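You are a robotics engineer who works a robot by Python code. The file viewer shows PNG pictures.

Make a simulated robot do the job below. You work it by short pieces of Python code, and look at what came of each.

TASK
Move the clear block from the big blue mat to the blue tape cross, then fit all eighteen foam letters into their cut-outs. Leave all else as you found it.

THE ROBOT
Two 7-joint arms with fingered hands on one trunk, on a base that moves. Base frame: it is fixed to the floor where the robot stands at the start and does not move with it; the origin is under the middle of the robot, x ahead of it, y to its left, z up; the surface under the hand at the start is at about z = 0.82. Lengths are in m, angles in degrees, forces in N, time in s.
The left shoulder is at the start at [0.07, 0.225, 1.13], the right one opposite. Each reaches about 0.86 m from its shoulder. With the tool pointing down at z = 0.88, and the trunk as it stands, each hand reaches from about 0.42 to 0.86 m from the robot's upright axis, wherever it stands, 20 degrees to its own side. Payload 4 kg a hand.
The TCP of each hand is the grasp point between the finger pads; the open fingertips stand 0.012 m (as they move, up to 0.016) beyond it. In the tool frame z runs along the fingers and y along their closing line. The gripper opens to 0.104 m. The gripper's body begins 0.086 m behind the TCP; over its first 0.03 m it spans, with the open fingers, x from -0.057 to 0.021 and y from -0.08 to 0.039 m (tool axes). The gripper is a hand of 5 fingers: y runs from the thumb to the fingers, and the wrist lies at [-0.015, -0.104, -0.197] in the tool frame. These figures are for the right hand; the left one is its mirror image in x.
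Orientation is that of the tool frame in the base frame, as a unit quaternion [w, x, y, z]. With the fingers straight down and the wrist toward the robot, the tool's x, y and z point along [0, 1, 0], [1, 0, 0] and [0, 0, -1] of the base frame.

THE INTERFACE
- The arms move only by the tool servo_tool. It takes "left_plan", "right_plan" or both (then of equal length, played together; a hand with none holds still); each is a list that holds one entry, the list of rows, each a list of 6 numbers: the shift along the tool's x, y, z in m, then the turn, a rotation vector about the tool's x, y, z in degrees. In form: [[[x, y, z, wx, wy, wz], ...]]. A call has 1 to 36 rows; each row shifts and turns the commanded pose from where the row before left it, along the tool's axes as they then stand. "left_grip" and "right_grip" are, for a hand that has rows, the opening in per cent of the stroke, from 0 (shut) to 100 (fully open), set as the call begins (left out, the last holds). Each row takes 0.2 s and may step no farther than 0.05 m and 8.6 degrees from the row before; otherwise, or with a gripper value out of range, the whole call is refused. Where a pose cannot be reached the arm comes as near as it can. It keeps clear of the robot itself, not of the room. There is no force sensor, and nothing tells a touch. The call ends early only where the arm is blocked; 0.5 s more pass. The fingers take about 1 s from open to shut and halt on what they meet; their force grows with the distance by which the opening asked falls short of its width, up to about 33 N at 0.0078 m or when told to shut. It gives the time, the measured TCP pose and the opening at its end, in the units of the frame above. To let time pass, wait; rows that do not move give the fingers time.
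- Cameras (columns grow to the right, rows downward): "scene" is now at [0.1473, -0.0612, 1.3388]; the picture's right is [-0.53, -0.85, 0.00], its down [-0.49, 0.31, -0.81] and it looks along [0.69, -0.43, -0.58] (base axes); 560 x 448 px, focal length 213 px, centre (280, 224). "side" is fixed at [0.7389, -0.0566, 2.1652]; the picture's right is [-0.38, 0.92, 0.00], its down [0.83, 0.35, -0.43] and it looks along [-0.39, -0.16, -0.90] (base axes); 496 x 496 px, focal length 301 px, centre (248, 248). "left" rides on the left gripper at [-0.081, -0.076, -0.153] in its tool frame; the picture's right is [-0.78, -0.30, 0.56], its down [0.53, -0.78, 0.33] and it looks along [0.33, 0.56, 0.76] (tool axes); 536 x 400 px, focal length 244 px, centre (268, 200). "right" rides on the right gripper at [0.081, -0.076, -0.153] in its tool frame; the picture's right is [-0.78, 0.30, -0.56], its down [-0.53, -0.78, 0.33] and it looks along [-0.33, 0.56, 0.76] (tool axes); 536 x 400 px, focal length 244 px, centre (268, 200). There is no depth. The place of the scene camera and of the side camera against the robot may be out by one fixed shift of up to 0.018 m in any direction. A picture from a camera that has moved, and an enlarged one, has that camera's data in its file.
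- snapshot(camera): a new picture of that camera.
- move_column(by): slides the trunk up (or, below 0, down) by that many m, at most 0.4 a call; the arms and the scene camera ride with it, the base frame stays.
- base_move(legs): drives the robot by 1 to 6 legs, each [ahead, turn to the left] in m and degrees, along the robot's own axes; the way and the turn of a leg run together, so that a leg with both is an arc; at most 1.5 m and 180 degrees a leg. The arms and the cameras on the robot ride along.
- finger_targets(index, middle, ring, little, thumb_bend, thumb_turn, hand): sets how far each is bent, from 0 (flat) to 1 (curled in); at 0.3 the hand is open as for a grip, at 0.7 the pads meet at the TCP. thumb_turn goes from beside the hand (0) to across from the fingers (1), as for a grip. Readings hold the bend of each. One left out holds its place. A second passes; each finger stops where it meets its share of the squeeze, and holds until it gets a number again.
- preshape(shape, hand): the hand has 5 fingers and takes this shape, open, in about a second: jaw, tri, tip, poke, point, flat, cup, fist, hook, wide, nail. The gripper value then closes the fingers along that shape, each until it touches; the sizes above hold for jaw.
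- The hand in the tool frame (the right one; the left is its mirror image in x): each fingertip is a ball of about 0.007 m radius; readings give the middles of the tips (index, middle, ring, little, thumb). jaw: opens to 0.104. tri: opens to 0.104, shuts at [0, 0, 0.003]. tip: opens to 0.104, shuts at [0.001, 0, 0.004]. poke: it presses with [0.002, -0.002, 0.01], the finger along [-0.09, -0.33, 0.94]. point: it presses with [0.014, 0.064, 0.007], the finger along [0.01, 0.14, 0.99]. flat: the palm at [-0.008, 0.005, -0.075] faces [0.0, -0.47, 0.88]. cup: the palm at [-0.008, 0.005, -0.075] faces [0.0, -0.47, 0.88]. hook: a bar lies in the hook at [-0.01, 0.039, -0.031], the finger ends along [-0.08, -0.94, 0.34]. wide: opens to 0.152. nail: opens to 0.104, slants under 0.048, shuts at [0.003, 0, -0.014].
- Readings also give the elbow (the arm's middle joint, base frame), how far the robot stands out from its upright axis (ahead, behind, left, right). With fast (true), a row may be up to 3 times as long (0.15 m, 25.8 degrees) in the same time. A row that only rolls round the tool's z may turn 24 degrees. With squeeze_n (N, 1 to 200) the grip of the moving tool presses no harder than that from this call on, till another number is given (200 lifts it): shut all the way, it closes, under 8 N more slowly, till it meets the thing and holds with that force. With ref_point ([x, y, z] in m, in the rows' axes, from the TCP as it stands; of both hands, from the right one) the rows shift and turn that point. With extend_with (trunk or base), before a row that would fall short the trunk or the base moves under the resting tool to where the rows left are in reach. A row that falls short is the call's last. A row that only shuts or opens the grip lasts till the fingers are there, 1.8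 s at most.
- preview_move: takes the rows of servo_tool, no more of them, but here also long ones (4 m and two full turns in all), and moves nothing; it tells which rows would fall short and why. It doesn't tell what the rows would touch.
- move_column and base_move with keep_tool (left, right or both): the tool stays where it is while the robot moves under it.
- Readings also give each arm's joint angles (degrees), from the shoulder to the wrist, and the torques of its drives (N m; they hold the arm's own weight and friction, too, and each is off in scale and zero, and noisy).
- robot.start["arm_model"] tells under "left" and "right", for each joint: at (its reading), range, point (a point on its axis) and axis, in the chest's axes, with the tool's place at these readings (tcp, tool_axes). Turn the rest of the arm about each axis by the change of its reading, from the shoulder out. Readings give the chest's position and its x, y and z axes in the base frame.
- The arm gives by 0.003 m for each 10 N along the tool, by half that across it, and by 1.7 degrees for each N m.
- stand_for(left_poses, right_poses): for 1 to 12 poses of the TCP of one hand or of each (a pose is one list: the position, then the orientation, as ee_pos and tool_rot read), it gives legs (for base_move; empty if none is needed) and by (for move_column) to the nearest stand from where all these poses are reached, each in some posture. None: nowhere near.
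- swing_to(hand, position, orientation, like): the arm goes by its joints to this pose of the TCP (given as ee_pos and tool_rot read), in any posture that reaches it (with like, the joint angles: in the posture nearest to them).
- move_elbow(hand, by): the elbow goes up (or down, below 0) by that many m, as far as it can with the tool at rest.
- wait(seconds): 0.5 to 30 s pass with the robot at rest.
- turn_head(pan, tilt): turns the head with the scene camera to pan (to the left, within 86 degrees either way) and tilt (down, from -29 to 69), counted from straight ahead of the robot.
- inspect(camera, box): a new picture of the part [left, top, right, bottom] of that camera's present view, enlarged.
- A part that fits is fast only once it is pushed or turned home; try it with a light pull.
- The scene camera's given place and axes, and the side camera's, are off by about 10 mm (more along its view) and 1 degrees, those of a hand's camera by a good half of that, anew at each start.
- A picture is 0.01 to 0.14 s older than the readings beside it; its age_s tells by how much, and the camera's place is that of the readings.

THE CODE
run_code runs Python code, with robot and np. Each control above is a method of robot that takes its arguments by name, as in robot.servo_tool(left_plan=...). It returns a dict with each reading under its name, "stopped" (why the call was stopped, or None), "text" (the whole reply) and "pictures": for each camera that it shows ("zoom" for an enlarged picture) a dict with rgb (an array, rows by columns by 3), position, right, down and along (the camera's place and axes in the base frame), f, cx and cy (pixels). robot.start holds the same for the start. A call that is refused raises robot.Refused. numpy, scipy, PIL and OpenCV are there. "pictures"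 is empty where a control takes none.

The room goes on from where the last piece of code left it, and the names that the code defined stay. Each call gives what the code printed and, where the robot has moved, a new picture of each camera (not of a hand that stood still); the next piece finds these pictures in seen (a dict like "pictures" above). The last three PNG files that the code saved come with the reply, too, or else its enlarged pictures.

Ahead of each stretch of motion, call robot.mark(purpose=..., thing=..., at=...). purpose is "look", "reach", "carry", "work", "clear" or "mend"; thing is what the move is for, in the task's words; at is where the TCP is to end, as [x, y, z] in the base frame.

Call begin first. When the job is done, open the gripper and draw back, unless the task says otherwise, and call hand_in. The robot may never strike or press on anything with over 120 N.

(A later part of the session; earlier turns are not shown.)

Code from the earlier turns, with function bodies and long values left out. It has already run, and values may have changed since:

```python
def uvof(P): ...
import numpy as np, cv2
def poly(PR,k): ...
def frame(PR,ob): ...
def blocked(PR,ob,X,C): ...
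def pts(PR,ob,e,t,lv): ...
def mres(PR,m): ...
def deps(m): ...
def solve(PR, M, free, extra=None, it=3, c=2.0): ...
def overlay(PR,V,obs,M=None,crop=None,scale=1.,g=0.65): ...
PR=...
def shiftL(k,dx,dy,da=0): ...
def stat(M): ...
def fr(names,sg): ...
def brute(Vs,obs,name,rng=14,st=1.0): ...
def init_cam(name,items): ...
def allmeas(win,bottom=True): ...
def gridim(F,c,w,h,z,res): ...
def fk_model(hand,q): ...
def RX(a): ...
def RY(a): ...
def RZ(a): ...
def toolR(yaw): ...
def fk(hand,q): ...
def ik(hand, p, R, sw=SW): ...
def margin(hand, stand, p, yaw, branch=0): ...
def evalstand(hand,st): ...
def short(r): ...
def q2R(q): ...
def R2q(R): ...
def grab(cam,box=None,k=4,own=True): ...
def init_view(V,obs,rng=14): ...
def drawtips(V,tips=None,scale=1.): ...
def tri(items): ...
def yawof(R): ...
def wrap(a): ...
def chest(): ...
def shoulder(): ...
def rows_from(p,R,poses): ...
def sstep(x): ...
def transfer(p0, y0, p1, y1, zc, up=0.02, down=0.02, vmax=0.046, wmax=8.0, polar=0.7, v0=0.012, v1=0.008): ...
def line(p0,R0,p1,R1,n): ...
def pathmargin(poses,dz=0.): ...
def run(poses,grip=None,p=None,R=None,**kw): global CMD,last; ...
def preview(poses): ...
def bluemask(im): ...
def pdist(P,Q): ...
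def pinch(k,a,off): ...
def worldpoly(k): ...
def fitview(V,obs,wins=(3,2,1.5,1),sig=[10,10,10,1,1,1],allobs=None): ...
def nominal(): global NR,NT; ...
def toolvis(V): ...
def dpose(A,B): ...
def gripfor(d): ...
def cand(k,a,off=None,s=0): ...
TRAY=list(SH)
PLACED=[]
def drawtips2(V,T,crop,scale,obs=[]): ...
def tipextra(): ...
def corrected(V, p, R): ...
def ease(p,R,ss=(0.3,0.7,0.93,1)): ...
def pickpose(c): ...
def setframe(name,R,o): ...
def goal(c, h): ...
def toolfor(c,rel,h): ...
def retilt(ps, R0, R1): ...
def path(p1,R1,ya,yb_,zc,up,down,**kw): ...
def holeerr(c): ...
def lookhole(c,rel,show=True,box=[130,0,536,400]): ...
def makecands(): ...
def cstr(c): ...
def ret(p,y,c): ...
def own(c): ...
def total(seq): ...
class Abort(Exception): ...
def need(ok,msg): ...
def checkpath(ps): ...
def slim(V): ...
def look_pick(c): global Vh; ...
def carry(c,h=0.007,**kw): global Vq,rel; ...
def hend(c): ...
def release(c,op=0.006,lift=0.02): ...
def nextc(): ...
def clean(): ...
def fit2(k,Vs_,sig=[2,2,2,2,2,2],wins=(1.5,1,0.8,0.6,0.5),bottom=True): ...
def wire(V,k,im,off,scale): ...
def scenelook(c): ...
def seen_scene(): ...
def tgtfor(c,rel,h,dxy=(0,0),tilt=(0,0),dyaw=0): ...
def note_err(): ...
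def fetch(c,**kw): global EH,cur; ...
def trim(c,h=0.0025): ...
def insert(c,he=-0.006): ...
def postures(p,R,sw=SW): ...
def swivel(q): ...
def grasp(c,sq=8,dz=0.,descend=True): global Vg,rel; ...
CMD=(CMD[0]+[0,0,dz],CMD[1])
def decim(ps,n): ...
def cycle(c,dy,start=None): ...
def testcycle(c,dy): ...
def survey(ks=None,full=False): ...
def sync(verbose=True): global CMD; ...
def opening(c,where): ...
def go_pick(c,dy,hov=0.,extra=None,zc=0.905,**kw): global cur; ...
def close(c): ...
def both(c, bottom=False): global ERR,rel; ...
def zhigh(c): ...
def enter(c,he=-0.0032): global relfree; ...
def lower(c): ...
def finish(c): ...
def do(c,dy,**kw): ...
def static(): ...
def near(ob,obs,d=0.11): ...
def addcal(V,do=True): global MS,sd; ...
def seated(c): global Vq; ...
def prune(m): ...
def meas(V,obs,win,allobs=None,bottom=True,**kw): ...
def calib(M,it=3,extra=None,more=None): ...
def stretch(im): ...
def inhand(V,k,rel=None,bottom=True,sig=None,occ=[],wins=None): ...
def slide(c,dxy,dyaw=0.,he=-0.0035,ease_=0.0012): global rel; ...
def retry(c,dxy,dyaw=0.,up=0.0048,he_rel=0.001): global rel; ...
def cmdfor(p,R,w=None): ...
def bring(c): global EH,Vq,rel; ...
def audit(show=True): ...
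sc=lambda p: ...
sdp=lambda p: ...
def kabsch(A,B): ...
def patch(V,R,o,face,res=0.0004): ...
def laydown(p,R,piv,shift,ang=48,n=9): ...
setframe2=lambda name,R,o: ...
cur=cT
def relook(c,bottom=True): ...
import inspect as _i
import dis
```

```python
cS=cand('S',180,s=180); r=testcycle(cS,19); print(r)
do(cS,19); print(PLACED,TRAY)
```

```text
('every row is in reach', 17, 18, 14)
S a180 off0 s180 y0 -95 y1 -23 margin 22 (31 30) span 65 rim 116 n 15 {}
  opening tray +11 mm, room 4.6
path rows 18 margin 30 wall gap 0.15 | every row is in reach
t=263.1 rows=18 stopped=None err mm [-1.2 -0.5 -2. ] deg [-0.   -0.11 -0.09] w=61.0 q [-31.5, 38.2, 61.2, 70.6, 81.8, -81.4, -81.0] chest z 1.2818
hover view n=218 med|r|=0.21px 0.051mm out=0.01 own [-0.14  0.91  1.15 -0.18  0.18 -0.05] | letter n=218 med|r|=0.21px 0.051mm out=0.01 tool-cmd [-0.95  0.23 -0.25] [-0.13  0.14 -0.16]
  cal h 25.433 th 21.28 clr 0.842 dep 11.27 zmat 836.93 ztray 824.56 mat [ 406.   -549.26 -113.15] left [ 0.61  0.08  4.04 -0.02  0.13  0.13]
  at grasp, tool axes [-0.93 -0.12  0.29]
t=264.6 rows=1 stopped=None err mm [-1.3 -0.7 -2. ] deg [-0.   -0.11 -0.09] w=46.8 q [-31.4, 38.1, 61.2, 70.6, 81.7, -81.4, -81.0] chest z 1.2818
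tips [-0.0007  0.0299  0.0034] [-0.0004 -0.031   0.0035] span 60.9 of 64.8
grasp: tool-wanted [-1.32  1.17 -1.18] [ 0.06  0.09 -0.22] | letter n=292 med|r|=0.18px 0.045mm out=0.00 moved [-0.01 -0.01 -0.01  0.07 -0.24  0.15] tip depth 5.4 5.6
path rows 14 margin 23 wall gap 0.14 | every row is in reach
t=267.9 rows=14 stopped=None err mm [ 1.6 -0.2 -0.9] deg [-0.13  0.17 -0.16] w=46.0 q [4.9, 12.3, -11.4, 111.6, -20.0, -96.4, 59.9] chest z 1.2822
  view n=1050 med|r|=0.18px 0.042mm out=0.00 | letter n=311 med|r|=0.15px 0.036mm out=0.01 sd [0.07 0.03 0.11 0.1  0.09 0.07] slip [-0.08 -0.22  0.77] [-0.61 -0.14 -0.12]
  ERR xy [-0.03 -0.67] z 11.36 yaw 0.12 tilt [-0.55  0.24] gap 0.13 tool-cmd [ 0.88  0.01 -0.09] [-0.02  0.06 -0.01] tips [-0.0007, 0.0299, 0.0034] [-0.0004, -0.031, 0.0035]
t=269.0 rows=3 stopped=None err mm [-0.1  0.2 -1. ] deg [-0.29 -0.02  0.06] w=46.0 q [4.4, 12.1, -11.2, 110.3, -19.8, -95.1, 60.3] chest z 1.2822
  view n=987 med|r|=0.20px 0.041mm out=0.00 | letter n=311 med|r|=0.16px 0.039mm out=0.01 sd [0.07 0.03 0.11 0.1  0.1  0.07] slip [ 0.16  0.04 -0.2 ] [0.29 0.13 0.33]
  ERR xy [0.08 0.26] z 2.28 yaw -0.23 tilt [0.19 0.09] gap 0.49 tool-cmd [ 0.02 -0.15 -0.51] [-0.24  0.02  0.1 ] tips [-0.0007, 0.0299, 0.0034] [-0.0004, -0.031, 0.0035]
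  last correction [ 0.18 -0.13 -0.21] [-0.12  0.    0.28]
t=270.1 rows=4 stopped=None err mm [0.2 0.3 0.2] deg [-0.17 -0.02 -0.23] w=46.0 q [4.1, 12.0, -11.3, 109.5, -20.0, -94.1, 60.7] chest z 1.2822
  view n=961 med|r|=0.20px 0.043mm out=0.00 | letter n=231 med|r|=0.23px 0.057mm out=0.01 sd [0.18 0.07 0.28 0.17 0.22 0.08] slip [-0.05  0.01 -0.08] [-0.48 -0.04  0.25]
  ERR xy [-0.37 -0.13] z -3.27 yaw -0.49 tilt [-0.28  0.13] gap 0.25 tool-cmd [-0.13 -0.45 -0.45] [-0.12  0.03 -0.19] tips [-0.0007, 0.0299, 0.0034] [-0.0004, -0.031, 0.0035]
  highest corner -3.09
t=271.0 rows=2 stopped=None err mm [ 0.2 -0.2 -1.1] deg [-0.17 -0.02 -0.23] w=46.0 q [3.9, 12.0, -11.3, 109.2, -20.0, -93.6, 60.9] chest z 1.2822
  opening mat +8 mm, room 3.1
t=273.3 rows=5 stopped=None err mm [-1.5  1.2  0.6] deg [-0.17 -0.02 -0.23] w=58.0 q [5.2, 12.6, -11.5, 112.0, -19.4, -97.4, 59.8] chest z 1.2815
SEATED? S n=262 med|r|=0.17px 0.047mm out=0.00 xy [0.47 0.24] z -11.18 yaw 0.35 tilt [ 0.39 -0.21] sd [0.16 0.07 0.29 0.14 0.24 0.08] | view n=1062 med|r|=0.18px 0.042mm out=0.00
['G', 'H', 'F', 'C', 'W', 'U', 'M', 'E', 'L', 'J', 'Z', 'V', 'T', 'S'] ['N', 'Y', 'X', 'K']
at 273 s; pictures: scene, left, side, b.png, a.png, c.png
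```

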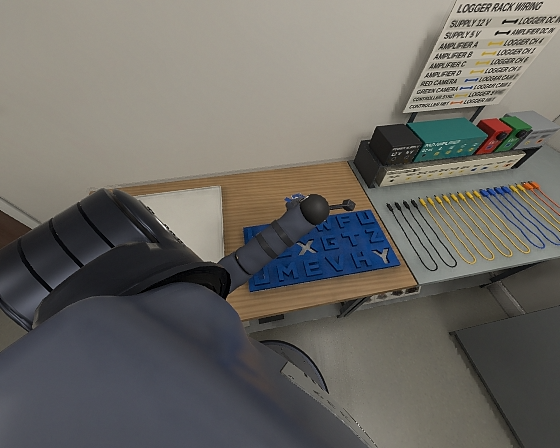

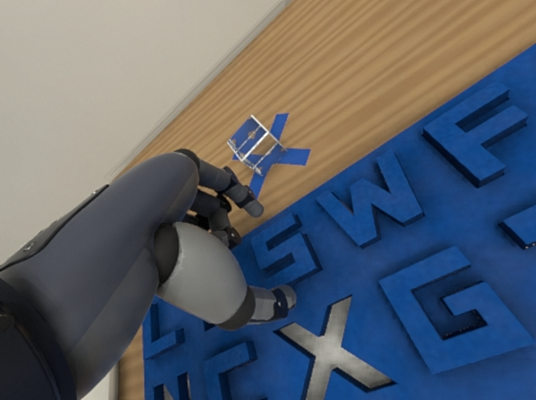

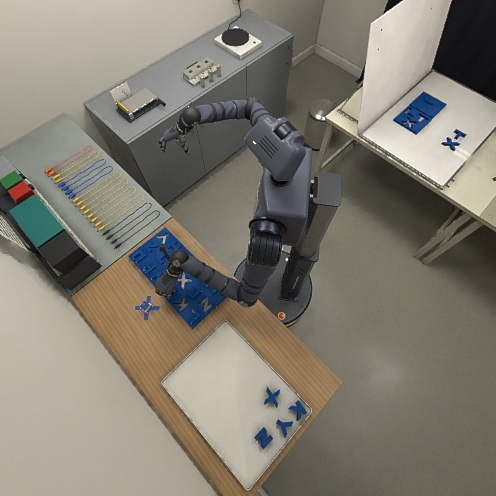

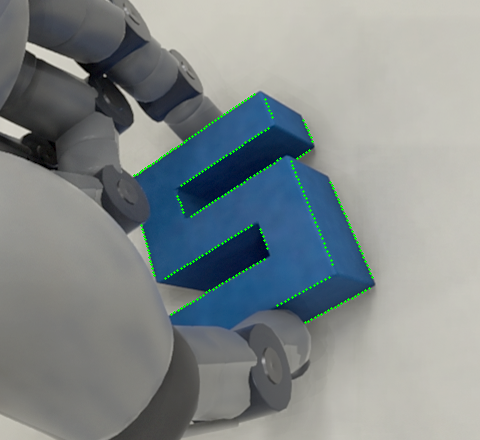

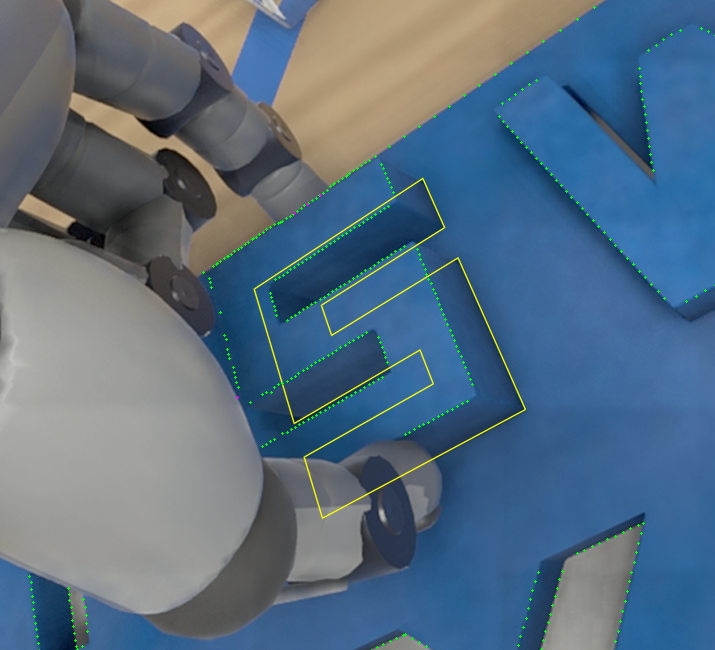

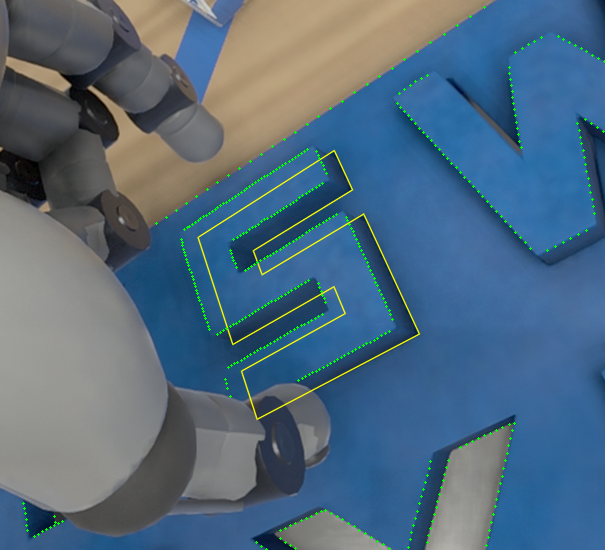

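```python
sync(); survey()
```

```text
sync [-0.09  0.19 -0.04] [0.008 0.004 0.013] rms 0.86 tip dev 0.84
OK  N a90 off0 s0 y0 66 y1 -293 margin 19 (39 19) span 63 rim 32 n 49 {} dy 89 19 47 
OK  N a90 off0 s180 y0 66 y1 -113 margin 12 (39 19) span 63 rim 32 n 26 {} dy 89 19 25 
OK  N a0 off18 s180 y0 -24 y1 -203 margin 24 (42 38) span 65 rim 85 n 26 {} dy -1 19 25 
OK  N a0 off-18 s180 y0 -24 y1 -203 margin 26 (36 41) span 65 rim 49 n 26 {} dy -1 19 25 
OK  Y a0 off0 s0 y0 79 y1 -23 margin 14 (34 23) span 52 rim 21 n 28 {} dy 102 19 27 
OK  Y a270 off-14 s0 y0 -11 y1 -113 margin 34 (40 47) span 30 rim 54 n 28 {} dy 12 19 27 
OK  X a0 off0 s180 y0 100 y1 -203 margin 5 (16 45) span 37 rim 55 n 42 {} dy 123 18 40 
OK  X a180 off0 s0 y0 -80 y1 -203 margin 18 (22 45) span 37 rim 55 n 20 {} dy -57 17 19 
OK  X a180 off0 s180 y0 -80 y1 -23 margin 12 (22 23) span 37 rim 55 n 19 {} dy -57 17 18 
OK  X a270 off0 s0 y0 10 y1 -113 margin 17 (24 29) span 41 rim 47 n 20 {} dy 33 17 19 
OK  X a270 off0 s180 y0 10 y1 -293 margin 12 (24 12) span 41 rim 47 n 42 {} dy 33 17 40 
OK  K a270 off0 s0 y0 -31 y1 -113 margin 27 (31 34) span 42 rim -5 n 19 {} dy -8 20 18
at 273 s; pictures: scene, side
```

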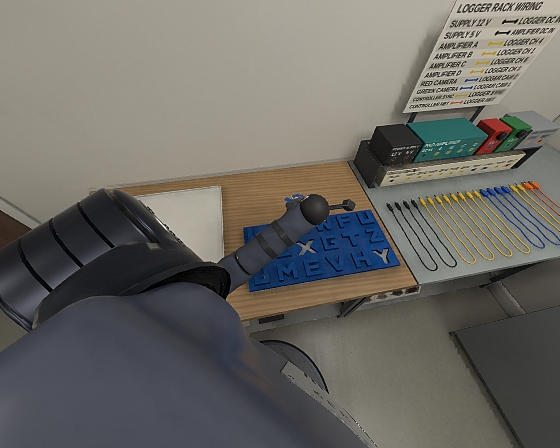

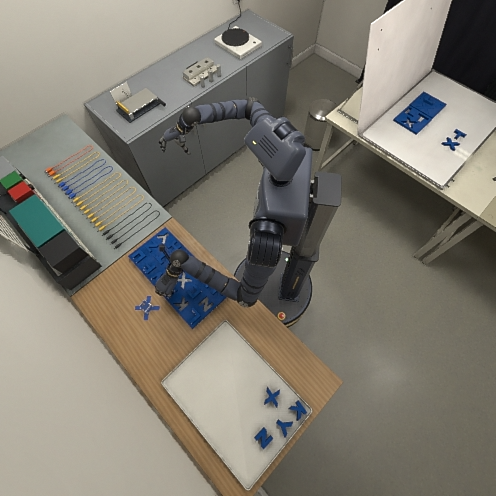

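```python
cN=cand('N',90,s=180); r=testcycle(cN,89); print(r)
do(cN,89); print(PLACED,TRAY)
```

```text
('every row is in reach', 15, 19, 25)
N a90 off0 s180 y0 66 y1 -113 margin 12 (39 19) span 63 rim 32 n 26 {}
  opening tray +11 mm, room 4.6
path rows 20 margin 21 wall gap 0.11 | every row is in reach
t=277.7 rows=20 stopped=None err mm [ 0.8 -0.4 -0.9] deg [-0.11  0.02  0.09] w=58.9 q [-20.1, 31.5, 77.3, 70.3, -7.4, -81.6, 67.6] chest z 1.2813
hover view n=306 med|r|=0.23px 0.059mm out=0.02 own [ 0.07  1.21 -0.5   0.05  0.09  0.06] | letter n=179 med|r|=0.23px 0.056mm out=0.03 tool-cmd [ 0.45 -0.36 -1.04] [-0.04  0.07  0.05]
  cal h 25.430 th 21.27 clr 0.843 dep 11.27 zmat 836.91 ztray 824.54 mat [ 406.   -549.28 -113.15] left [ 0.63  0.1   4.13 -0.02  0.13  0.13]
  at grasp, tool axes [-0.56 -0.13  0.98]
t=278.8 rows=1 stopped=None err mm [ 0.8 -0.7 -0.7] deg [-0.11  0.02  0.09] w=45.7 q [-20.1, 31.5, 77.3, 70.4, -7.4, -81.6, 67.6] chest z 1.2812
tips [0.0005 0.0287 0.0039] [-0.0001 -0.0308  0.0023] span 59.5 of 63.2
grasp: tool-wanted [ 0.72 -0.42 -0.6 ] [-0.14  0.07  0.21] | letter n=235 med|r|=0.16px 0.040mm out=0.00 moved [ 0.02 -0.24  0.48 -0.54 -0.37 -0.31] tip depth 5.8 4.4
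path rows 25 margin 12 wall gap 0.13 | every row is in reach
t=284.3 rows=25 stopped=None err mm [ 0.1 -0.8  0.5] deg [-0.18 -0.02 -0.07] w=44.5 q [-41.8, 39.6, 20.1, 128.4, 60.3, -56.3, -31.5] chest z 1.2803
  view n=2451 med|r|=0.18px 0.074mm out=0.01 | letter n=255 med|r|=0.15px 0.036mm out=0.01 sd [0.04 0.08 0.12 0.08 0.14 0.08] slip [-0.27  0.13 -0.29] [-0.28  0.55 -0.78]
  ERR xy [-0.49 -0.6 ] z 12.84 yaw 0.79 tilt [-0.7   0.45] gap -0.09 tool-cmd [ 0.48 -0.43  0.43] [-0.22 -0.06 -0.04] tips [-0.0006, 0.0282, 0.0042] [-0.0001, -0.0308, 0.0023]
t=285.3 rows=3 stopped=None err mm [-1.   1.1  1.1] deg [ 0.04 -0.02 -0.  ] w=44.5 q [-40.8, 40.1, 18.4, 126.5, 60.7, -56.1, -32.5] chest z 1.2803
  view n=2433 med|r|=0.19px 0.075mm out=0.01 | letter n=253 med|r|=0.12px 0.030mm out=0.00 sd [0.04 0.08 0.12 0.08 0.14 0.08] slip [ 0.   -0.02 -0.03] [ 0.05  0.11 -0.02]
  ERR xy [-0.19  0.64] z 2.56 yaw 0.00 tilt [-0.06 -0.25] gap 0.20 tool-cmd [-0.66 -0.39  0.16] [ 0.11 -0.06 -0.04] tips [-0.0006, 0.0282, 0.0042] [-0.0001, -0.0308, 0.0023]
  last correction [ 0.35 -0.09  0.05] [ 0.08 -0.02 -0.02]
t=286.3 rows=4 stopped=None err mm [-0.4  0.3  0.8] deg [-0.05  0.    0.01] w=44.5 q [-40.7, 39.9, 17.8, 125.7, 60.7, -55.3, -33.2] chest z 1.2803
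  view n=2386 med|r|=0.19px 0.073mm out=0.01 | letter n=202 med|r|=0.13px 0.032mm out=0.00 sd [0.08 0.18 0.29 0.2  0.18 0.1 ] slip [-0.11 -0.06 -0.13] [ 0.06 -0.32  0.1 ]
  ERR xy [0.5  0.14] z -2.82 yaw -0.06 tilt [ 0.25 -0.27] gap 0.31 tool-cmd [-0.09 -0.02  0.36] [-0.02 -0.03  0.  ] tips [-0.0006, 0.0282, 0.0042] [-0.0001, -0.0308, 0.0023]
  highest corner -2.59
t=287.0 rows=2 stopped=None err mm [-0.1 -0.8  0.3] deg [0.09 0.09 0.01] w=44.5 q [-40.5, 39.7, 17.3, 125.1, 60.5, -54.9, -33.6] chest z 1.2803
  opening mat +8 mm, room 3.1
t=289.2 rows=5 stopped=None err mm [ 0.8  0.4 -0.3] deg [-0.05  0.    0.01] w=57.4 q [-41.6, 40.8, 20.1, 128.0, 61.6, -56.9, -31.5] chest z 1.2803
SEATED? N n=225 med|r|=0.12px 0.033mm out=0.00 xy [ 0.65 -0.09] z -10.91 yaw -0.29 tilt [-0.09 -0.14] sd [0.08 0.17 0.3  0.24 0.19 0.1 ] | view n=2409 med|r|=0.18px 0.070mm out=0.02
['G', 'H', 'F', 'C', 'W', 'U', 'M', 'E', 'L', 'J', 'Z', 'V', 'T', 'S', 'N'] ['Y', 'X', 'K']
at 289 s; pictures: scene, left, side, b.png, a.png, c.png
```

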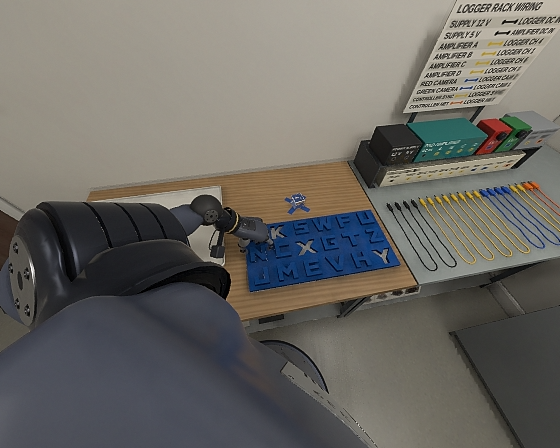

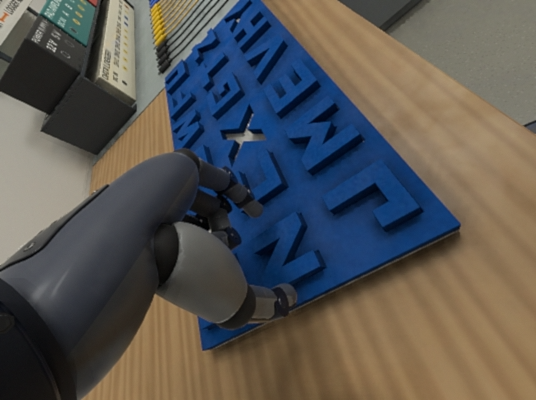

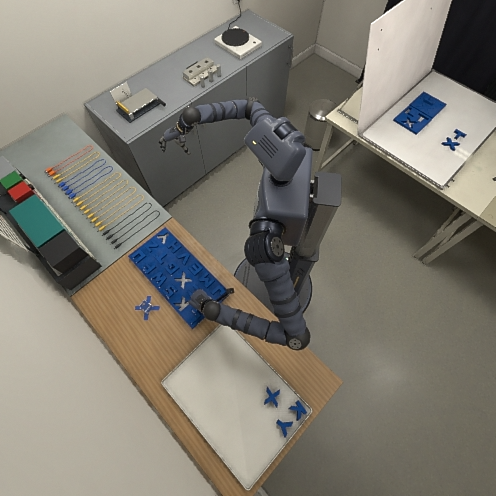

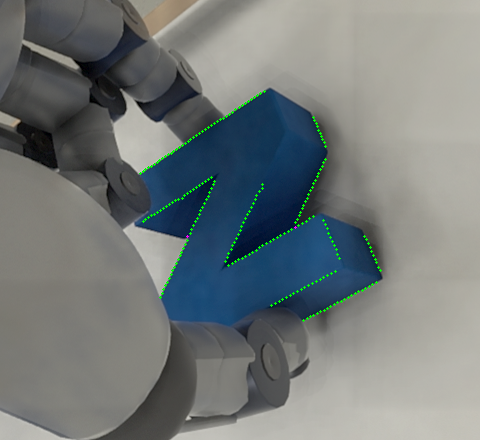

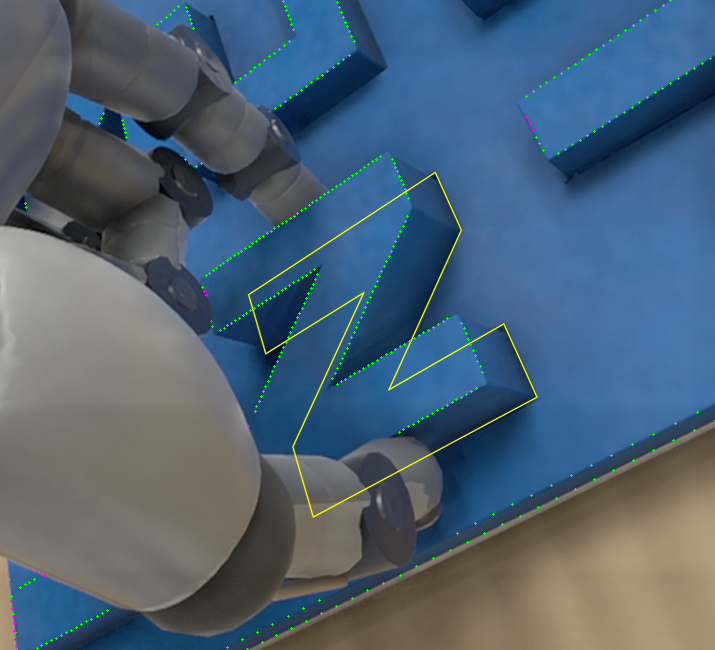

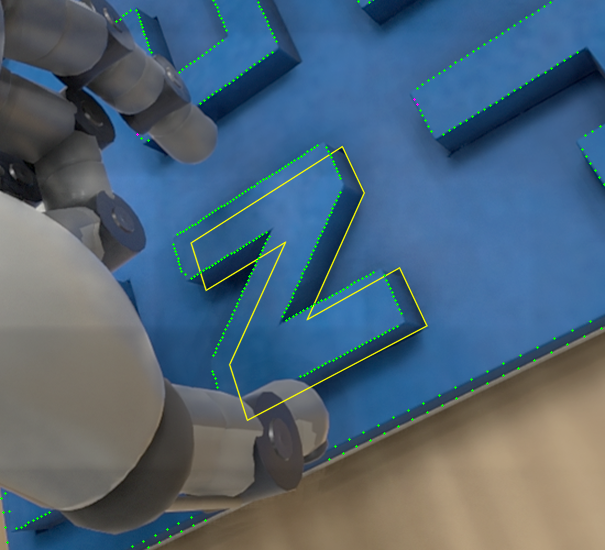

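```python
sync(); survey()
r=robot.inspect(camera='side',box=[245,370,325,450])
from PIL import Image
Image.fromarray(r['pictures']['zoom']['rgb']).save('z.png')
for k in 'XYK':
    print(k, np.round(poly(k)*1e3,1).tolist())
```

```text
sync [ 0.07  0.01 -0.08] [ 0.034  0.028 -0.002] rms 0.87 tip dev 0.99
OK  Y a0 off0 s0 y0 79 y1 -23 margin 14 (34 23) span 52 rim 21 n 28 {} dy 192 26 27 
OK  Y a270 off-14 s0 y0 -11 y1 -113 margin 34 (40 47) span 30 rim 54 n 28 {} dy 102 16 27 
OK  X a0 off0 s180 y0 100 y1 -203 margin 5 (16 45) span 37 rim 55 n 42 {} dy 213 29 40 
OK  X a180 off0 s0 y0 -80 y1 -203 margin 18 (22 45) span 37 rim 55 n 20 {} dy 33 14 19 
OK  X a180 off0 s180 y0 -80 y1 -23 margin 12 (22 23) span 37 rim 55 n 19 {} dy 33 14 18 
OK  X a270 off0 s0 y0 10 y1 -113 margin 17 (24 29) span 41 rim 47 n 20 {} dy 123 18 19 
OK  X a270 off0 s180 y0 10 y1 -293 margin 12 (24 12) span 41 rim 47 n 42 {} dy 123 18 40 
OK  K a270 off0 s0 y0 -31 y1 -113 margin 27 (31 34) span 42 rim -5 n 19 {} dy 82 16 18 
Traceback (most recent call last):
  File "code94", line 6, in <module>
    print(k, np.round(poly(k)*1e3,1).tolist())
                      ~~~~^^^
TypeError: poly() missing 1 required positional argument: 'k'
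at 289 s; pictures: scene, side, z.png
```

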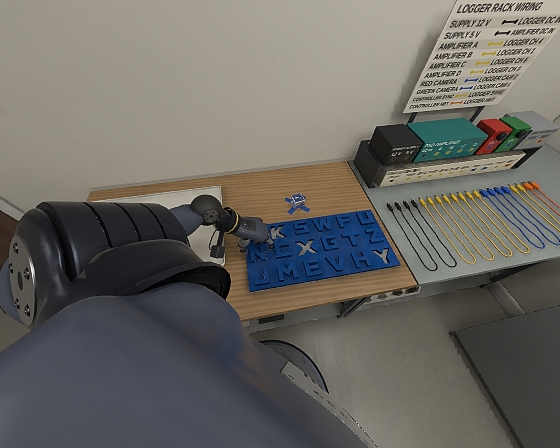

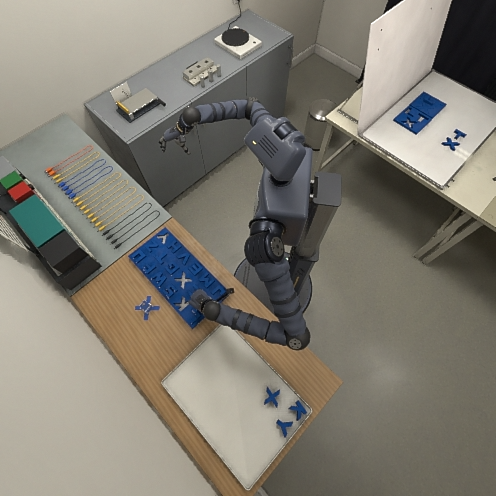

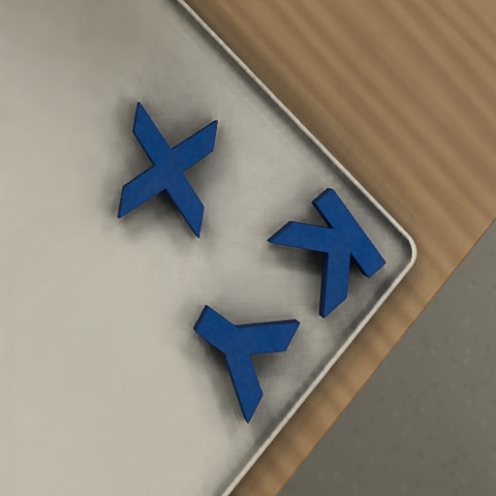

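```python
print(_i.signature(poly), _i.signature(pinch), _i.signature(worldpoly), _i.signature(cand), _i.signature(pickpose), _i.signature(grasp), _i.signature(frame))
for k in 'XYK':
    print(k, np.round(poly(PR,k)*1e3,1).tolist())
    print('  uv', np.round([uvof(p) for p in worldpoly(k)],4).tolist())
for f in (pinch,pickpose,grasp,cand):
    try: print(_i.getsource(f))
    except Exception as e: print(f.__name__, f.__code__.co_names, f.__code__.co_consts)
```

```text
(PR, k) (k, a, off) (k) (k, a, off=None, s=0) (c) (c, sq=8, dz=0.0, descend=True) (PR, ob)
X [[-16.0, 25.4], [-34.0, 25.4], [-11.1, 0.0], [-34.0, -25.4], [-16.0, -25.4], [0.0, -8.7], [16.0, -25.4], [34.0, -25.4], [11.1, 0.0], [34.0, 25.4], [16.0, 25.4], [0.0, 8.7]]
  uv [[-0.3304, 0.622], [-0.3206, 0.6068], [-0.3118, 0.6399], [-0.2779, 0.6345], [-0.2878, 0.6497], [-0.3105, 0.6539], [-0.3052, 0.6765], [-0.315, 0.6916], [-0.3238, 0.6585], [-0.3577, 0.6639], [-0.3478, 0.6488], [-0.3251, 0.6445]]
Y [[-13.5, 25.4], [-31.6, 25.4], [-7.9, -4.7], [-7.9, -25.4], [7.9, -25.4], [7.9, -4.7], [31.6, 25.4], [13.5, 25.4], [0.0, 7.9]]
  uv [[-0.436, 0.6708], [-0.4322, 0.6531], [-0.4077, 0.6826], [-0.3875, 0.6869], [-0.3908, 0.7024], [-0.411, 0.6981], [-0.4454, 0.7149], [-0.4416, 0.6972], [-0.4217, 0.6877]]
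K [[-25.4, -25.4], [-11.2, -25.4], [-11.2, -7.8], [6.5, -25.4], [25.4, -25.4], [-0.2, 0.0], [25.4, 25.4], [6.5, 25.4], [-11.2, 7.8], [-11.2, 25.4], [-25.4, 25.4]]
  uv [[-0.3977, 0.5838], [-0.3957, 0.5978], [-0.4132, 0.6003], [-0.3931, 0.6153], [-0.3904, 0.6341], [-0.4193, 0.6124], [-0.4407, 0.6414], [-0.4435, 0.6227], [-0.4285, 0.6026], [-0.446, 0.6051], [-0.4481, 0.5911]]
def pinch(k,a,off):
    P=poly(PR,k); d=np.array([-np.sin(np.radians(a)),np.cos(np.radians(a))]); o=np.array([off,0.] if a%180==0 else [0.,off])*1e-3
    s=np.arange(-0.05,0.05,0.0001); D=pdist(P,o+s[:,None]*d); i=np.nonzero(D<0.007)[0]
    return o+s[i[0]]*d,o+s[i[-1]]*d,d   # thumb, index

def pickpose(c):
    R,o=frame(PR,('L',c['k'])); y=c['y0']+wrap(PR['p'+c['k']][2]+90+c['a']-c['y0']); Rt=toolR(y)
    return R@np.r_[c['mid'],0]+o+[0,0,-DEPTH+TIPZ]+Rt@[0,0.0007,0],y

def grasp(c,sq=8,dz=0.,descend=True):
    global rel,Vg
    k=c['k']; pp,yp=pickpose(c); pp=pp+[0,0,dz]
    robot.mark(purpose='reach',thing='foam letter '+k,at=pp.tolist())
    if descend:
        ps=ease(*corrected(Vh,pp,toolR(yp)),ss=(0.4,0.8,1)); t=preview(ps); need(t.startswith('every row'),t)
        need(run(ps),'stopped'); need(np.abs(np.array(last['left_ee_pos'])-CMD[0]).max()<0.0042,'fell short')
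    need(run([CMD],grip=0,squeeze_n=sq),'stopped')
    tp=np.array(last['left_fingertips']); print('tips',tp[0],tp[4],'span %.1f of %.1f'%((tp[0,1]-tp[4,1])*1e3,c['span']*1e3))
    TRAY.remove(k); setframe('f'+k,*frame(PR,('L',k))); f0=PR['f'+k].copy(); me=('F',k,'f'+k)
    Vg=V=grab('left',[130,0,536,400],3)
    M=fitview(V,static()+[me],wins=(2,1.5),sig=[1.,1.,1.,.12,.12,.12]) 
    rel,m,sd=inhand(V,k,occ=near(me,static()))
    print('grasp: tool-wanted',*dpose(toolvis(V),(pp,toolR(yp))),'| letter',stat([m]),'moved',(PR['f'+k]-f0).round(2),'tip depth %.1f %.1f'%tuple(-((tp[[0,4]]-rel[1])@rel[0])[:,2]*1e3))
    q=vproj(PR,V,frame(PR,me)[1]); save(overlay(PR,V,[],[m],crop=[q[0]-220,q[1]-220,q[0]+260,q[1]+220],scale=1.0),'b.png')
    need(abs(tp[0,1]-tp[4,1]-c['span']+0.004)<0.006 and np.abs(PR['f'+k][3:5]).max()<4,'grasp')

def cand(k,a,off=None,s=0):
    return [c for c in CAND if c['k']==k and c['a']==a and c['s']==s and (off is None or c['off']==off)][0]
at 289 s; pictures: none, as the robot has not moved
```

```python
cX=cand('X',180,s=180); r=testcycle(cX,33); print(r); need(r[0].startswith('every row'),r)
go_pick(cX,33)
RIMV=[grab('left',[0,0,536,400],2)]
close(cX)
```

```text
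('every row is in reach', 13, 14, 18)
X a180 off0 s180 y0 -80 y1 -23 margin 12 (22 23) span 37 rim 55 n 19 {}
  opening tray +16 mm, room 4.7
path rows 14 margin 14 wall gap 0.27 | every row is in reach
t=292.5 rows=14 stopped=None err mm [ 0.4 -0.3  0.5] deg [-0.34 -0.03 -0.28] w=38.3 q [-50.0, 22.1, 80.5, 69.4, 90.6, -83.8, -91.7] chest z 1.281
hover view n=296 med|r|=0.17px 0.039mm out=0.00 own [ 1.12  0.21 -0.07 -0.03  0.09 -0.06] | letter n=164 med|r|=0.16px 0.041mm out=0.00 tool-cmd [1.13 0.11 0.29] [-0.35  0.05 -0.31]
  cal h 25.425 th 21.28 clr 0.845 dep 11.27 zmat 836.95 ztray 824.58 mat [ 406.03 -549.31 -113.15] left [ 0.62  0.09  4.14 -0.02  0.13  0.13]
  at grasp, tool axes [ 1.13  0.1  -0.25]
t=293.6 rows=1 stopped=None err mm [ 0.7 -0.4  0.2] deg [-0.24  0.09 -0.28] w=21.3 q [-50.0, 22.2, 80.5, 69.4, 90.6, -83.8, -91.6] chest z 1.281
tips [0.0009 0.0155 0.0041] [-0.0004 -0.0184  0.003 ] span 33.9 of 37.4
grasp: tool-wanted [-0.01  0.32  0.01] [ 0.02 -0.38 -0.57] | letter n=228 med|r|=0.12px 0.029mm out=0.00 moved [-0.2   0.11  0.96  0.62 -0.6  -0.31] tip depth 5.8 5.0
at 294 s; pictures: scene, left, side, b.png
```

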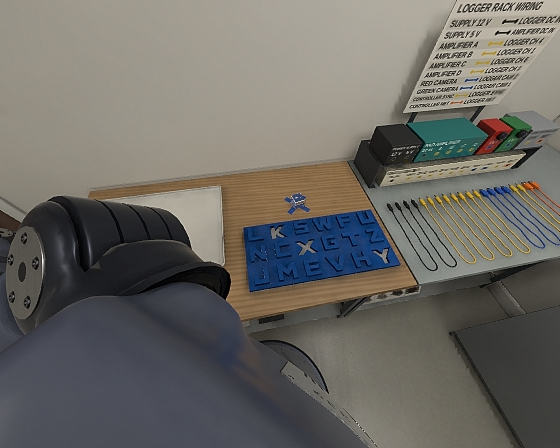

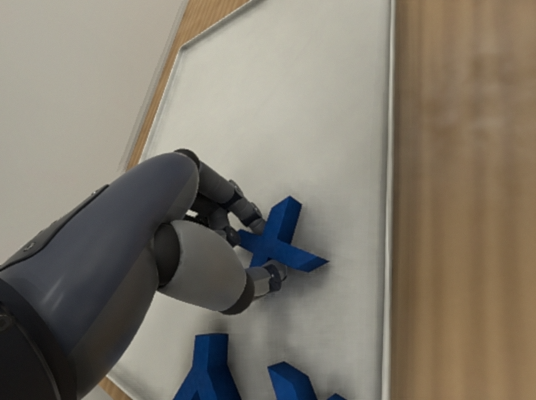

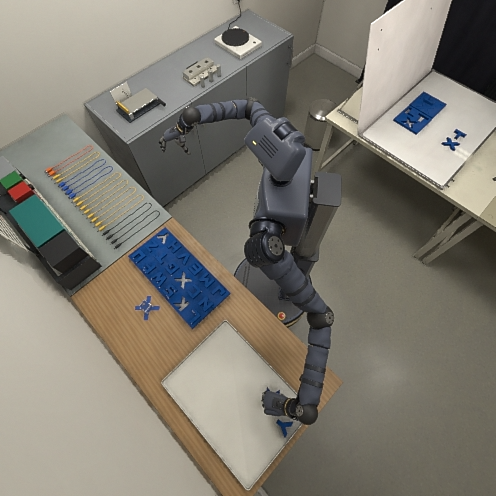

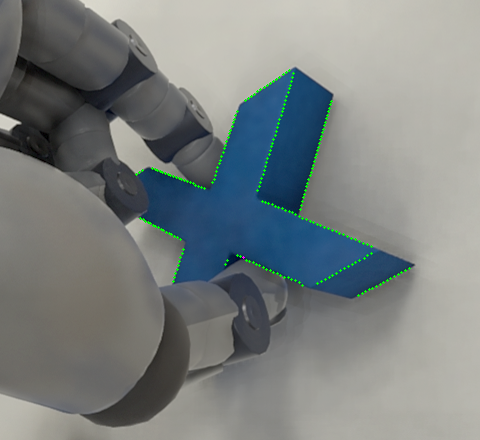

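```python
bring(cX)
```

```text
path rows 18 margin 12 wall gap 0.21 | every row is in reach
t=297.7 rows=18 stopped=None err mm [ 0.7 -1.4 -0.6] deg [-0.1   0.27 -0.1 ] w=18.4 q [-1.3, 6.1, -17.8, 118.3, -30.0, -100.0, 62.2] chest z 1.2809
  view n=1317 med|r|=0.23px 0.060mm out=0.00 | letter n=181 med|r|=0.14px 0.035mm out=0.02 sd [0.11 0.06 0.17 0.16 0.11 0.09] slip [-0.47  0.1   0.67] [ 0.53 -0.21  1.54]
  ERR xy [-1.64 -1.19] z 11.37 yaw -1.55 tilt [0.85 0.42] gap -1.96 tool-cmd [ 0.7  -1.54 -0.75] [-0.01  0.37 -0.01] tips [-0.0013, 0.0155, 0.0041] [-0.0002, -0.0177, 0.0028]
at 298 s; pictures: scene, left, side, a.png
```

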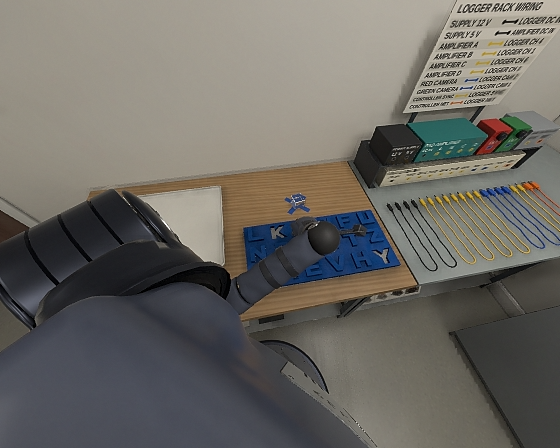

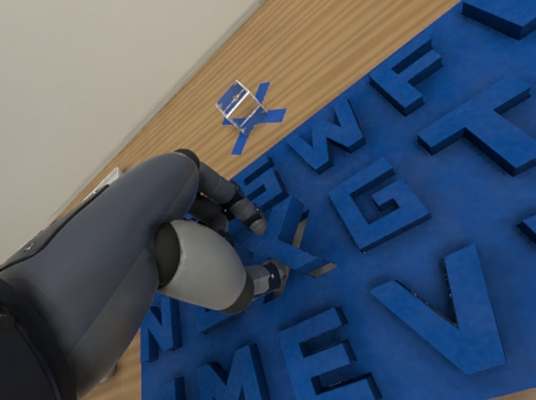

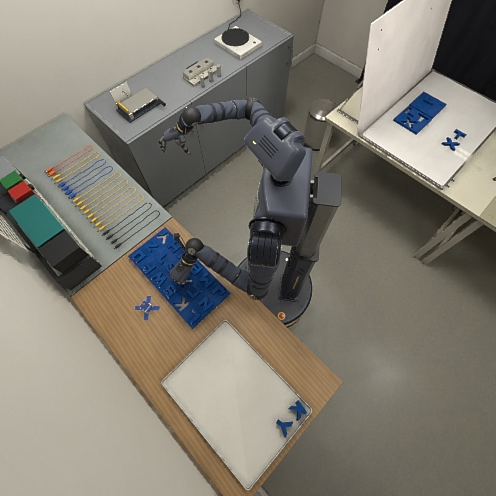

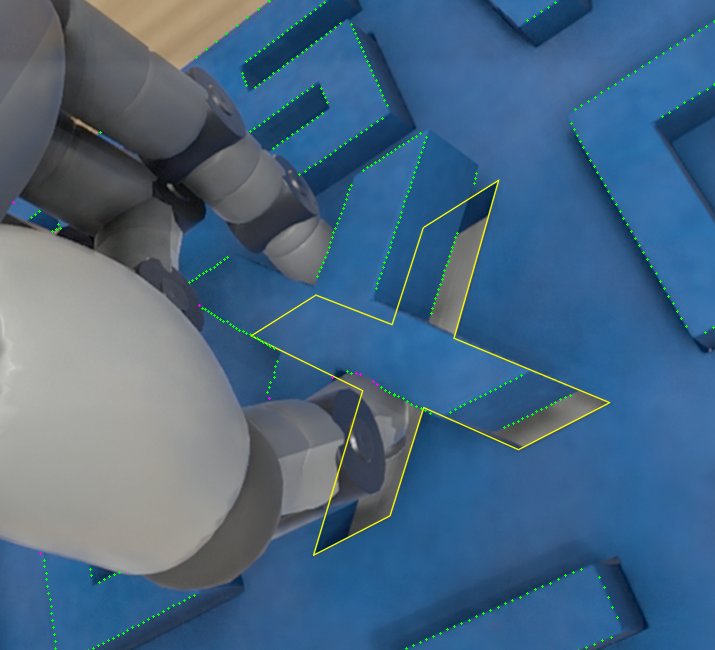

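```python
finish(cX); print(PLACED,TRAY)
```

```text
t=298.5 rows=3 stopped=None err mm [ 0.1 -0.9  0.6] deg [-0.21 -0.05 -0.16] w=18.7 q [-2.0, 5.6, -18.5, 116.8, -32.2, -99.0, 64.3] chest z 1.2808
  view n=1276 med|r|=0.23px 0.057mm out=0.05 | letter n=235 med|r|=0.11px 0.028mm out=0.01 sd [0.09 0.04 0.14 0.13 0.1  0.05] slip [-0.17  0.01 -0.02] [ 0.5  -0.3  -1.19]
  ERR xy [-0.84 -0.48] z 2.64 yaw 1.11 tilt [0.28 0.38] gap -0.91 tool-cmd [ 0.5  -1.59 -0.26] [-0.13 -0.02 -0.08] tips [-0.0013, 0.0155, 0.0041] [-0.0006, -0.0178, 0.003]
  last correction [0.13 0.51 0.01] [-0.07 -0.06 -1.15]
t=299.8 rows=4 stopped=None err mm [ 0.2 -0.3  1. ] deg [-0.2  0.1  0. ] w=18.7 q [-2.7, 6.1, -18.5, 116.5, -31.6, -97.5, 64.3] chest z 1.2808
  view n=1237 med|r|=0.24px 0.057mm out=0.02 | letter n=193 med|r|=0.14px 0.034mm out=0.01 sd [0.19 0.08 0.29 0.15 0.24 0.05] slip [-0.01 -0.12 -0.02] [ 0.17 -0.21 -0.04]
  ERR xy [ 0.47 -0.22] z -3.32 yaw 0.14 tilt [0.47 0.57] gap 0.28 tool-cmd [ 0.86 -0.8  -0.41] [-0.03  0.06  0.07] tips [-0.0013, 0.0155, 0.0041] [-0.0006, -0.0178, 0.003]
  highest corner -2.77
t=300.5 rows=2 stopped=None err mm [0.2 0.5 0.4] deg [-0.13  0.01  0.  ] w=18.8 q [-1.7, 9.5, -21.2, 116.1, -29.2, -99.0, 67.9] chest z 1.2811
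  opening mat +12 mm, room 3.3
t=302.7 rows=5 stopped=None err mm [ 0.5 -0.  -0.4] deg [-0.2  0.1  0. ] w=34.4 q [-0.6, 9.1, -20.9, 118.9, -29.2, -102.2, 65.7] chest z 1.281
SEATED? X n=211 med|r|=0.12px 0.032mm out=0.00 xy [ 0.54 -0.06] z -11.51 yaw 0.12 tilt [-0.01 -0.15] sd [0.18 0.07 0.32 0.15 0.24 0.05] | view n=1309 med|r|=0.23px 0.060mm out=0.00
['G', 'H', 'F', 'C', 'W', 'U', 'M', 'E', 'L', 'J', 'Z', 'V', 'T', 'S', 'N', 'X'] ['Y', 'K']
at 303 s; pictures: scene, left, side, a.png, c.png
```

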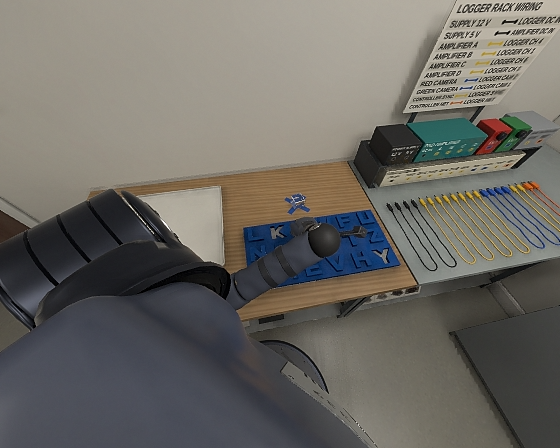

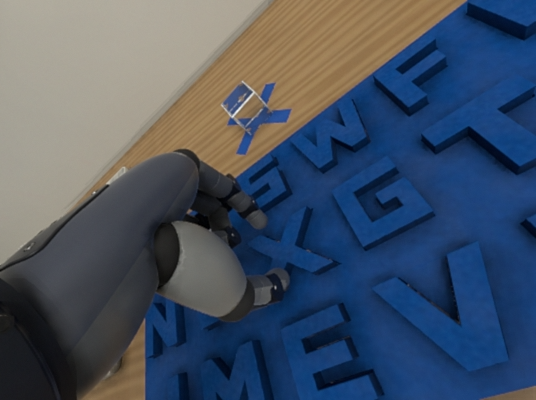

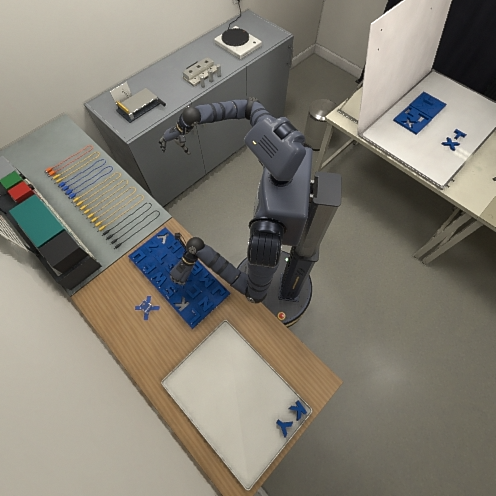

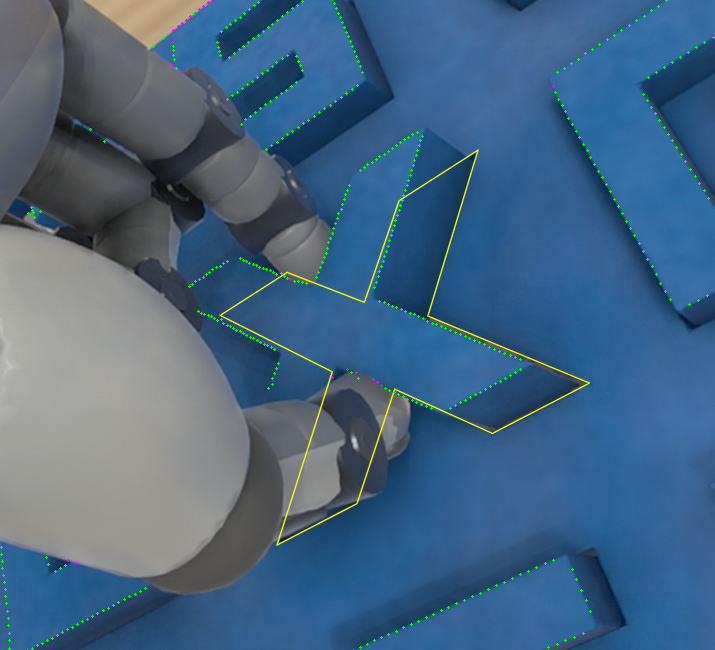

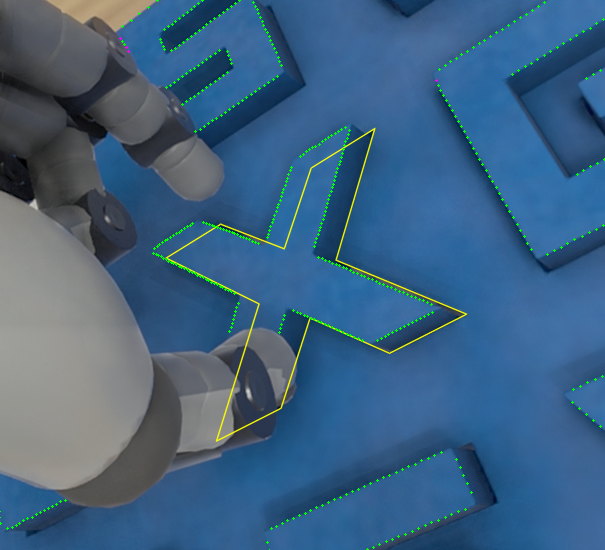

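```python
sync(); survey()
cY=dict(cand('Y',270)); print(cY)
t_,i_,d_=pinch('Y',270,-11.5); cY.update(off=-11.5,mid=(t_+i_)/2,span=np.linalg.norm(t_-i_)); print(cY)
dy=round(cY['y0']-yawof(CMD[1])); print(dy)
r=testcycle(cY,dy); print(r); need(r[0].startswith('every row'),r)
go_pick(cY,dy)
RIMV.append(grab('left',[0,0,536,400],2))
close(cY)
```

```text
sync [ 0.09 -0.13 -0.06] [-0.01   0.026 -0.001] rms 0.83 tip dev 0.72
OK  Y a0 off0 s0 y0 79 y1 -23 margin 14 (34 23) span 52 rim 21 n 28 {} dy 102 20 27 
OK  Y a270 off-14 s0 y0 -11 y1 -113 margin 34 (40 47) span 30 rim 54 n 28 {} dy 12 19 27 
OK  K a270 off0 s0 y0 -31 y1 -113 margin 27 (31 34) span 42 rim -5 n 19 {} dy -8 20 18 
{'k': 'Y', 'a': 270, 'off': -14, 's': 0, 'pen': 4, 'cl': {}, 'rim': np.float64(53.74207340135895), 'pp': array([0.7939, 0.0969, 0.8459]), 'pq': array([ 0.2445, -0.6978,  0.849 ]), 'y0': np.float64(-10.991768578374831), 'y1': np.float64(-113.16379904732253), 'm': np.float64(34.229334301457556), 'mid': array([ 0.   , -0.014]), 'span': np.float64(0.029600000000000848), 'm0': np.float64(40.19288135457114), 'm1': np.float64(47.22183054013789), 'n': 28}
{'k': 'Y', 'a': 270, 'off': -11.5, 's': 0, 'pen': 4, 'cl': {}, 'rim': np.float64(53.74207340135895), 'pp': array([0.7939, 0.0969, 0.8459]), 'pq': array([ 0.2445, -0.6978,  0.849 ]), 'y0': np.float64(-10.991768578374831), 'y1': np.float64(-113.16379904732253), 'm': np.float64(34.229334301457556), 'mid': array([ 0.    , -0.0115]), 'span': np.float64(0.029800000000000854), 'm0': np.float64(40.19288135457114), 'm1': np.float64(47.22183054013789), 'n': 28}
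12
('every row is in reach', 14, 19, 27)
Y a270 off-11.5 s0 y0 -11 y1 -113 margin 34 (40 47) span 30 rim 54 n 28 {}
  opening tray +11 mm, room 4.7
path rows 20 margin 16 wall gap 0.15 | every row is in reach
t=307.2 rows=20 stopped=None err mm [0.5 0.8 0.5] deg [ 0.16 -0.02  0.07] w=23.6 q [-49.4, 17.0, 81.1, 77.0, 63.9, -50.7, -21.1] chest z 1.2811
hover view n=213 med|r|=0.18px 0.038mm out=0.00 own [ 0.51  0.39 -0.59 -0.05  0.11 -0.02] | letter n=67 med|r|=0.23px 0.058mm out=0.00 tool-cmd [ 0.19 -0.34  0.3 ] [-0.02  0.05 -0.07]
  cal h 25.423 th 21.28 clr 0.847 dep 11.27 zmat 836.90 ztray 824.53 mat [ 406.04 -549.35 -113.14] left [ 0.63  0.1   4.2  -0.03  0.13  0.13]
  at grasp, tool axes [-0.29  0.21 -0.39]
t=308.5 rows=1 stopped=None err mm [0.6 1.  0.6] deg [ 0.16 -0.02  0.07] w=12.7 q [-49.4, 17.1, 81.1, 76.9, 63.9, -50.7, -21.2] chest z 1.2811
tips [-0.0018  0.0128  0.0047] [ 0.0001 -0.0125  0.0035] span 25.3 of 29.8
grasp: tool-wanted [0.32 0.03 0.34] [ 0.03  0.03 -0.06] | letter n=86 med|r|=0.07px 0.019mm out=0.00 moved [ 1.87 -0.64  0.3  -0.08  0.74 -1.02] tip depth 5.5 4.6
at 308 s; pictures: scene, left, side, b.png
```

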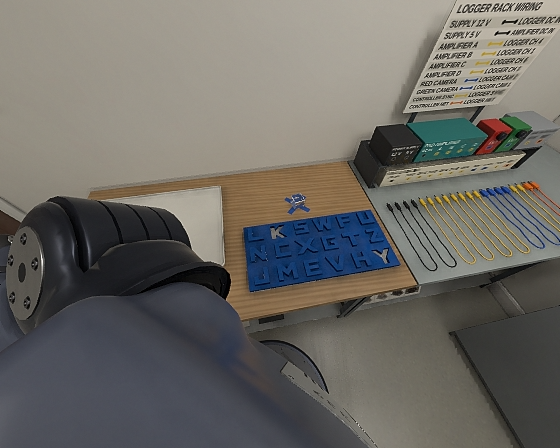

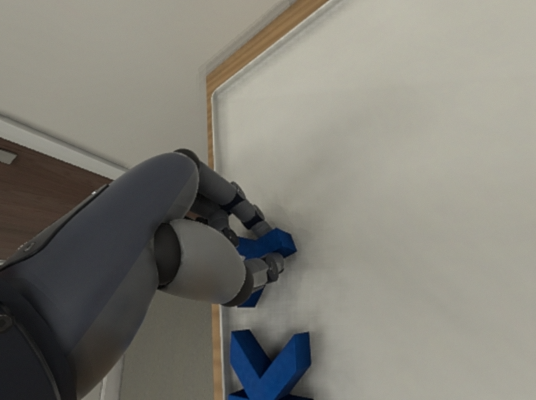

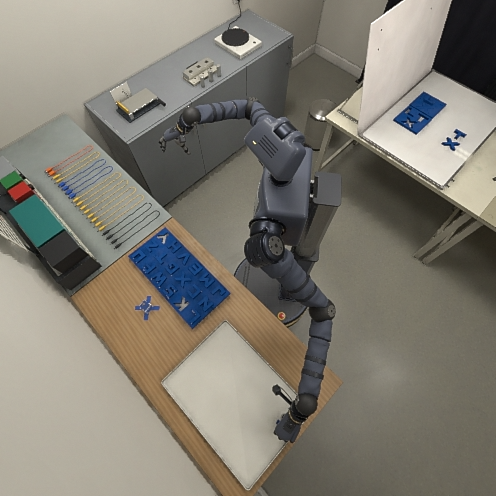

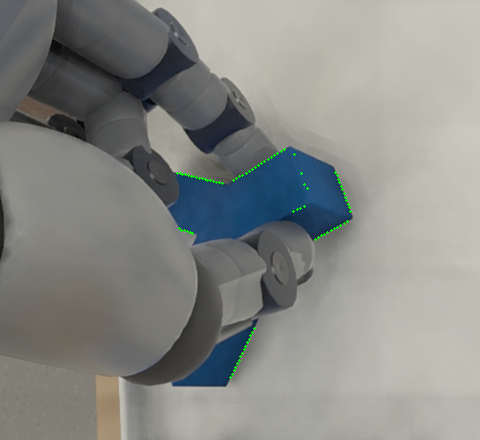

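```python
bring(cY); both(cY,bottom=True)
```

```text
path rows 27 margin 35 wall gap 0.11 | every row is in reach
t=314.4 rows=27 stopped=None err mm [-0.7 -1.4  0.6] deg [-0.2   0.03 -0.18] w=10.5 q [31.3, 12.1, -41.6, 87.3, 25.9, -65.6, 5.1] chest z 1.2808
  view n=447 med|r|=0.17px 0.044mm out=0.01 | letter n=95 med|r|=0.12px 0.030mm out=0.02 sd [0.12 0.33 0.52 0.23 0.18 0.12] slip [-0.17 -0.37  1.2 ] [ 1.62 -1.02 -4.55]
  ERR xy [-0.68  0.24] z 11.09 yaw 4.47 tilt [-1.   1.4] gap -2.58 tool-cmd [ 0.32 -0.53  0.48] [-0.22 -0.   -0.1 ] tips [-0.0018, 0.0128, 0.0047] [-0.0008, -0.0127, 0.0027]
  two views ['n=94 med|r|=0.16px 0.041mm out=0.01', 'n=125 med|r|=0.22px 0.113mm out=0.02'] xy [-1.11 -0.2 ] z 12.06 yaw 4.49 tilt [-0.99  1.32] gap -3.20
at 314 s; pictures: scene, left, side, a.png
```

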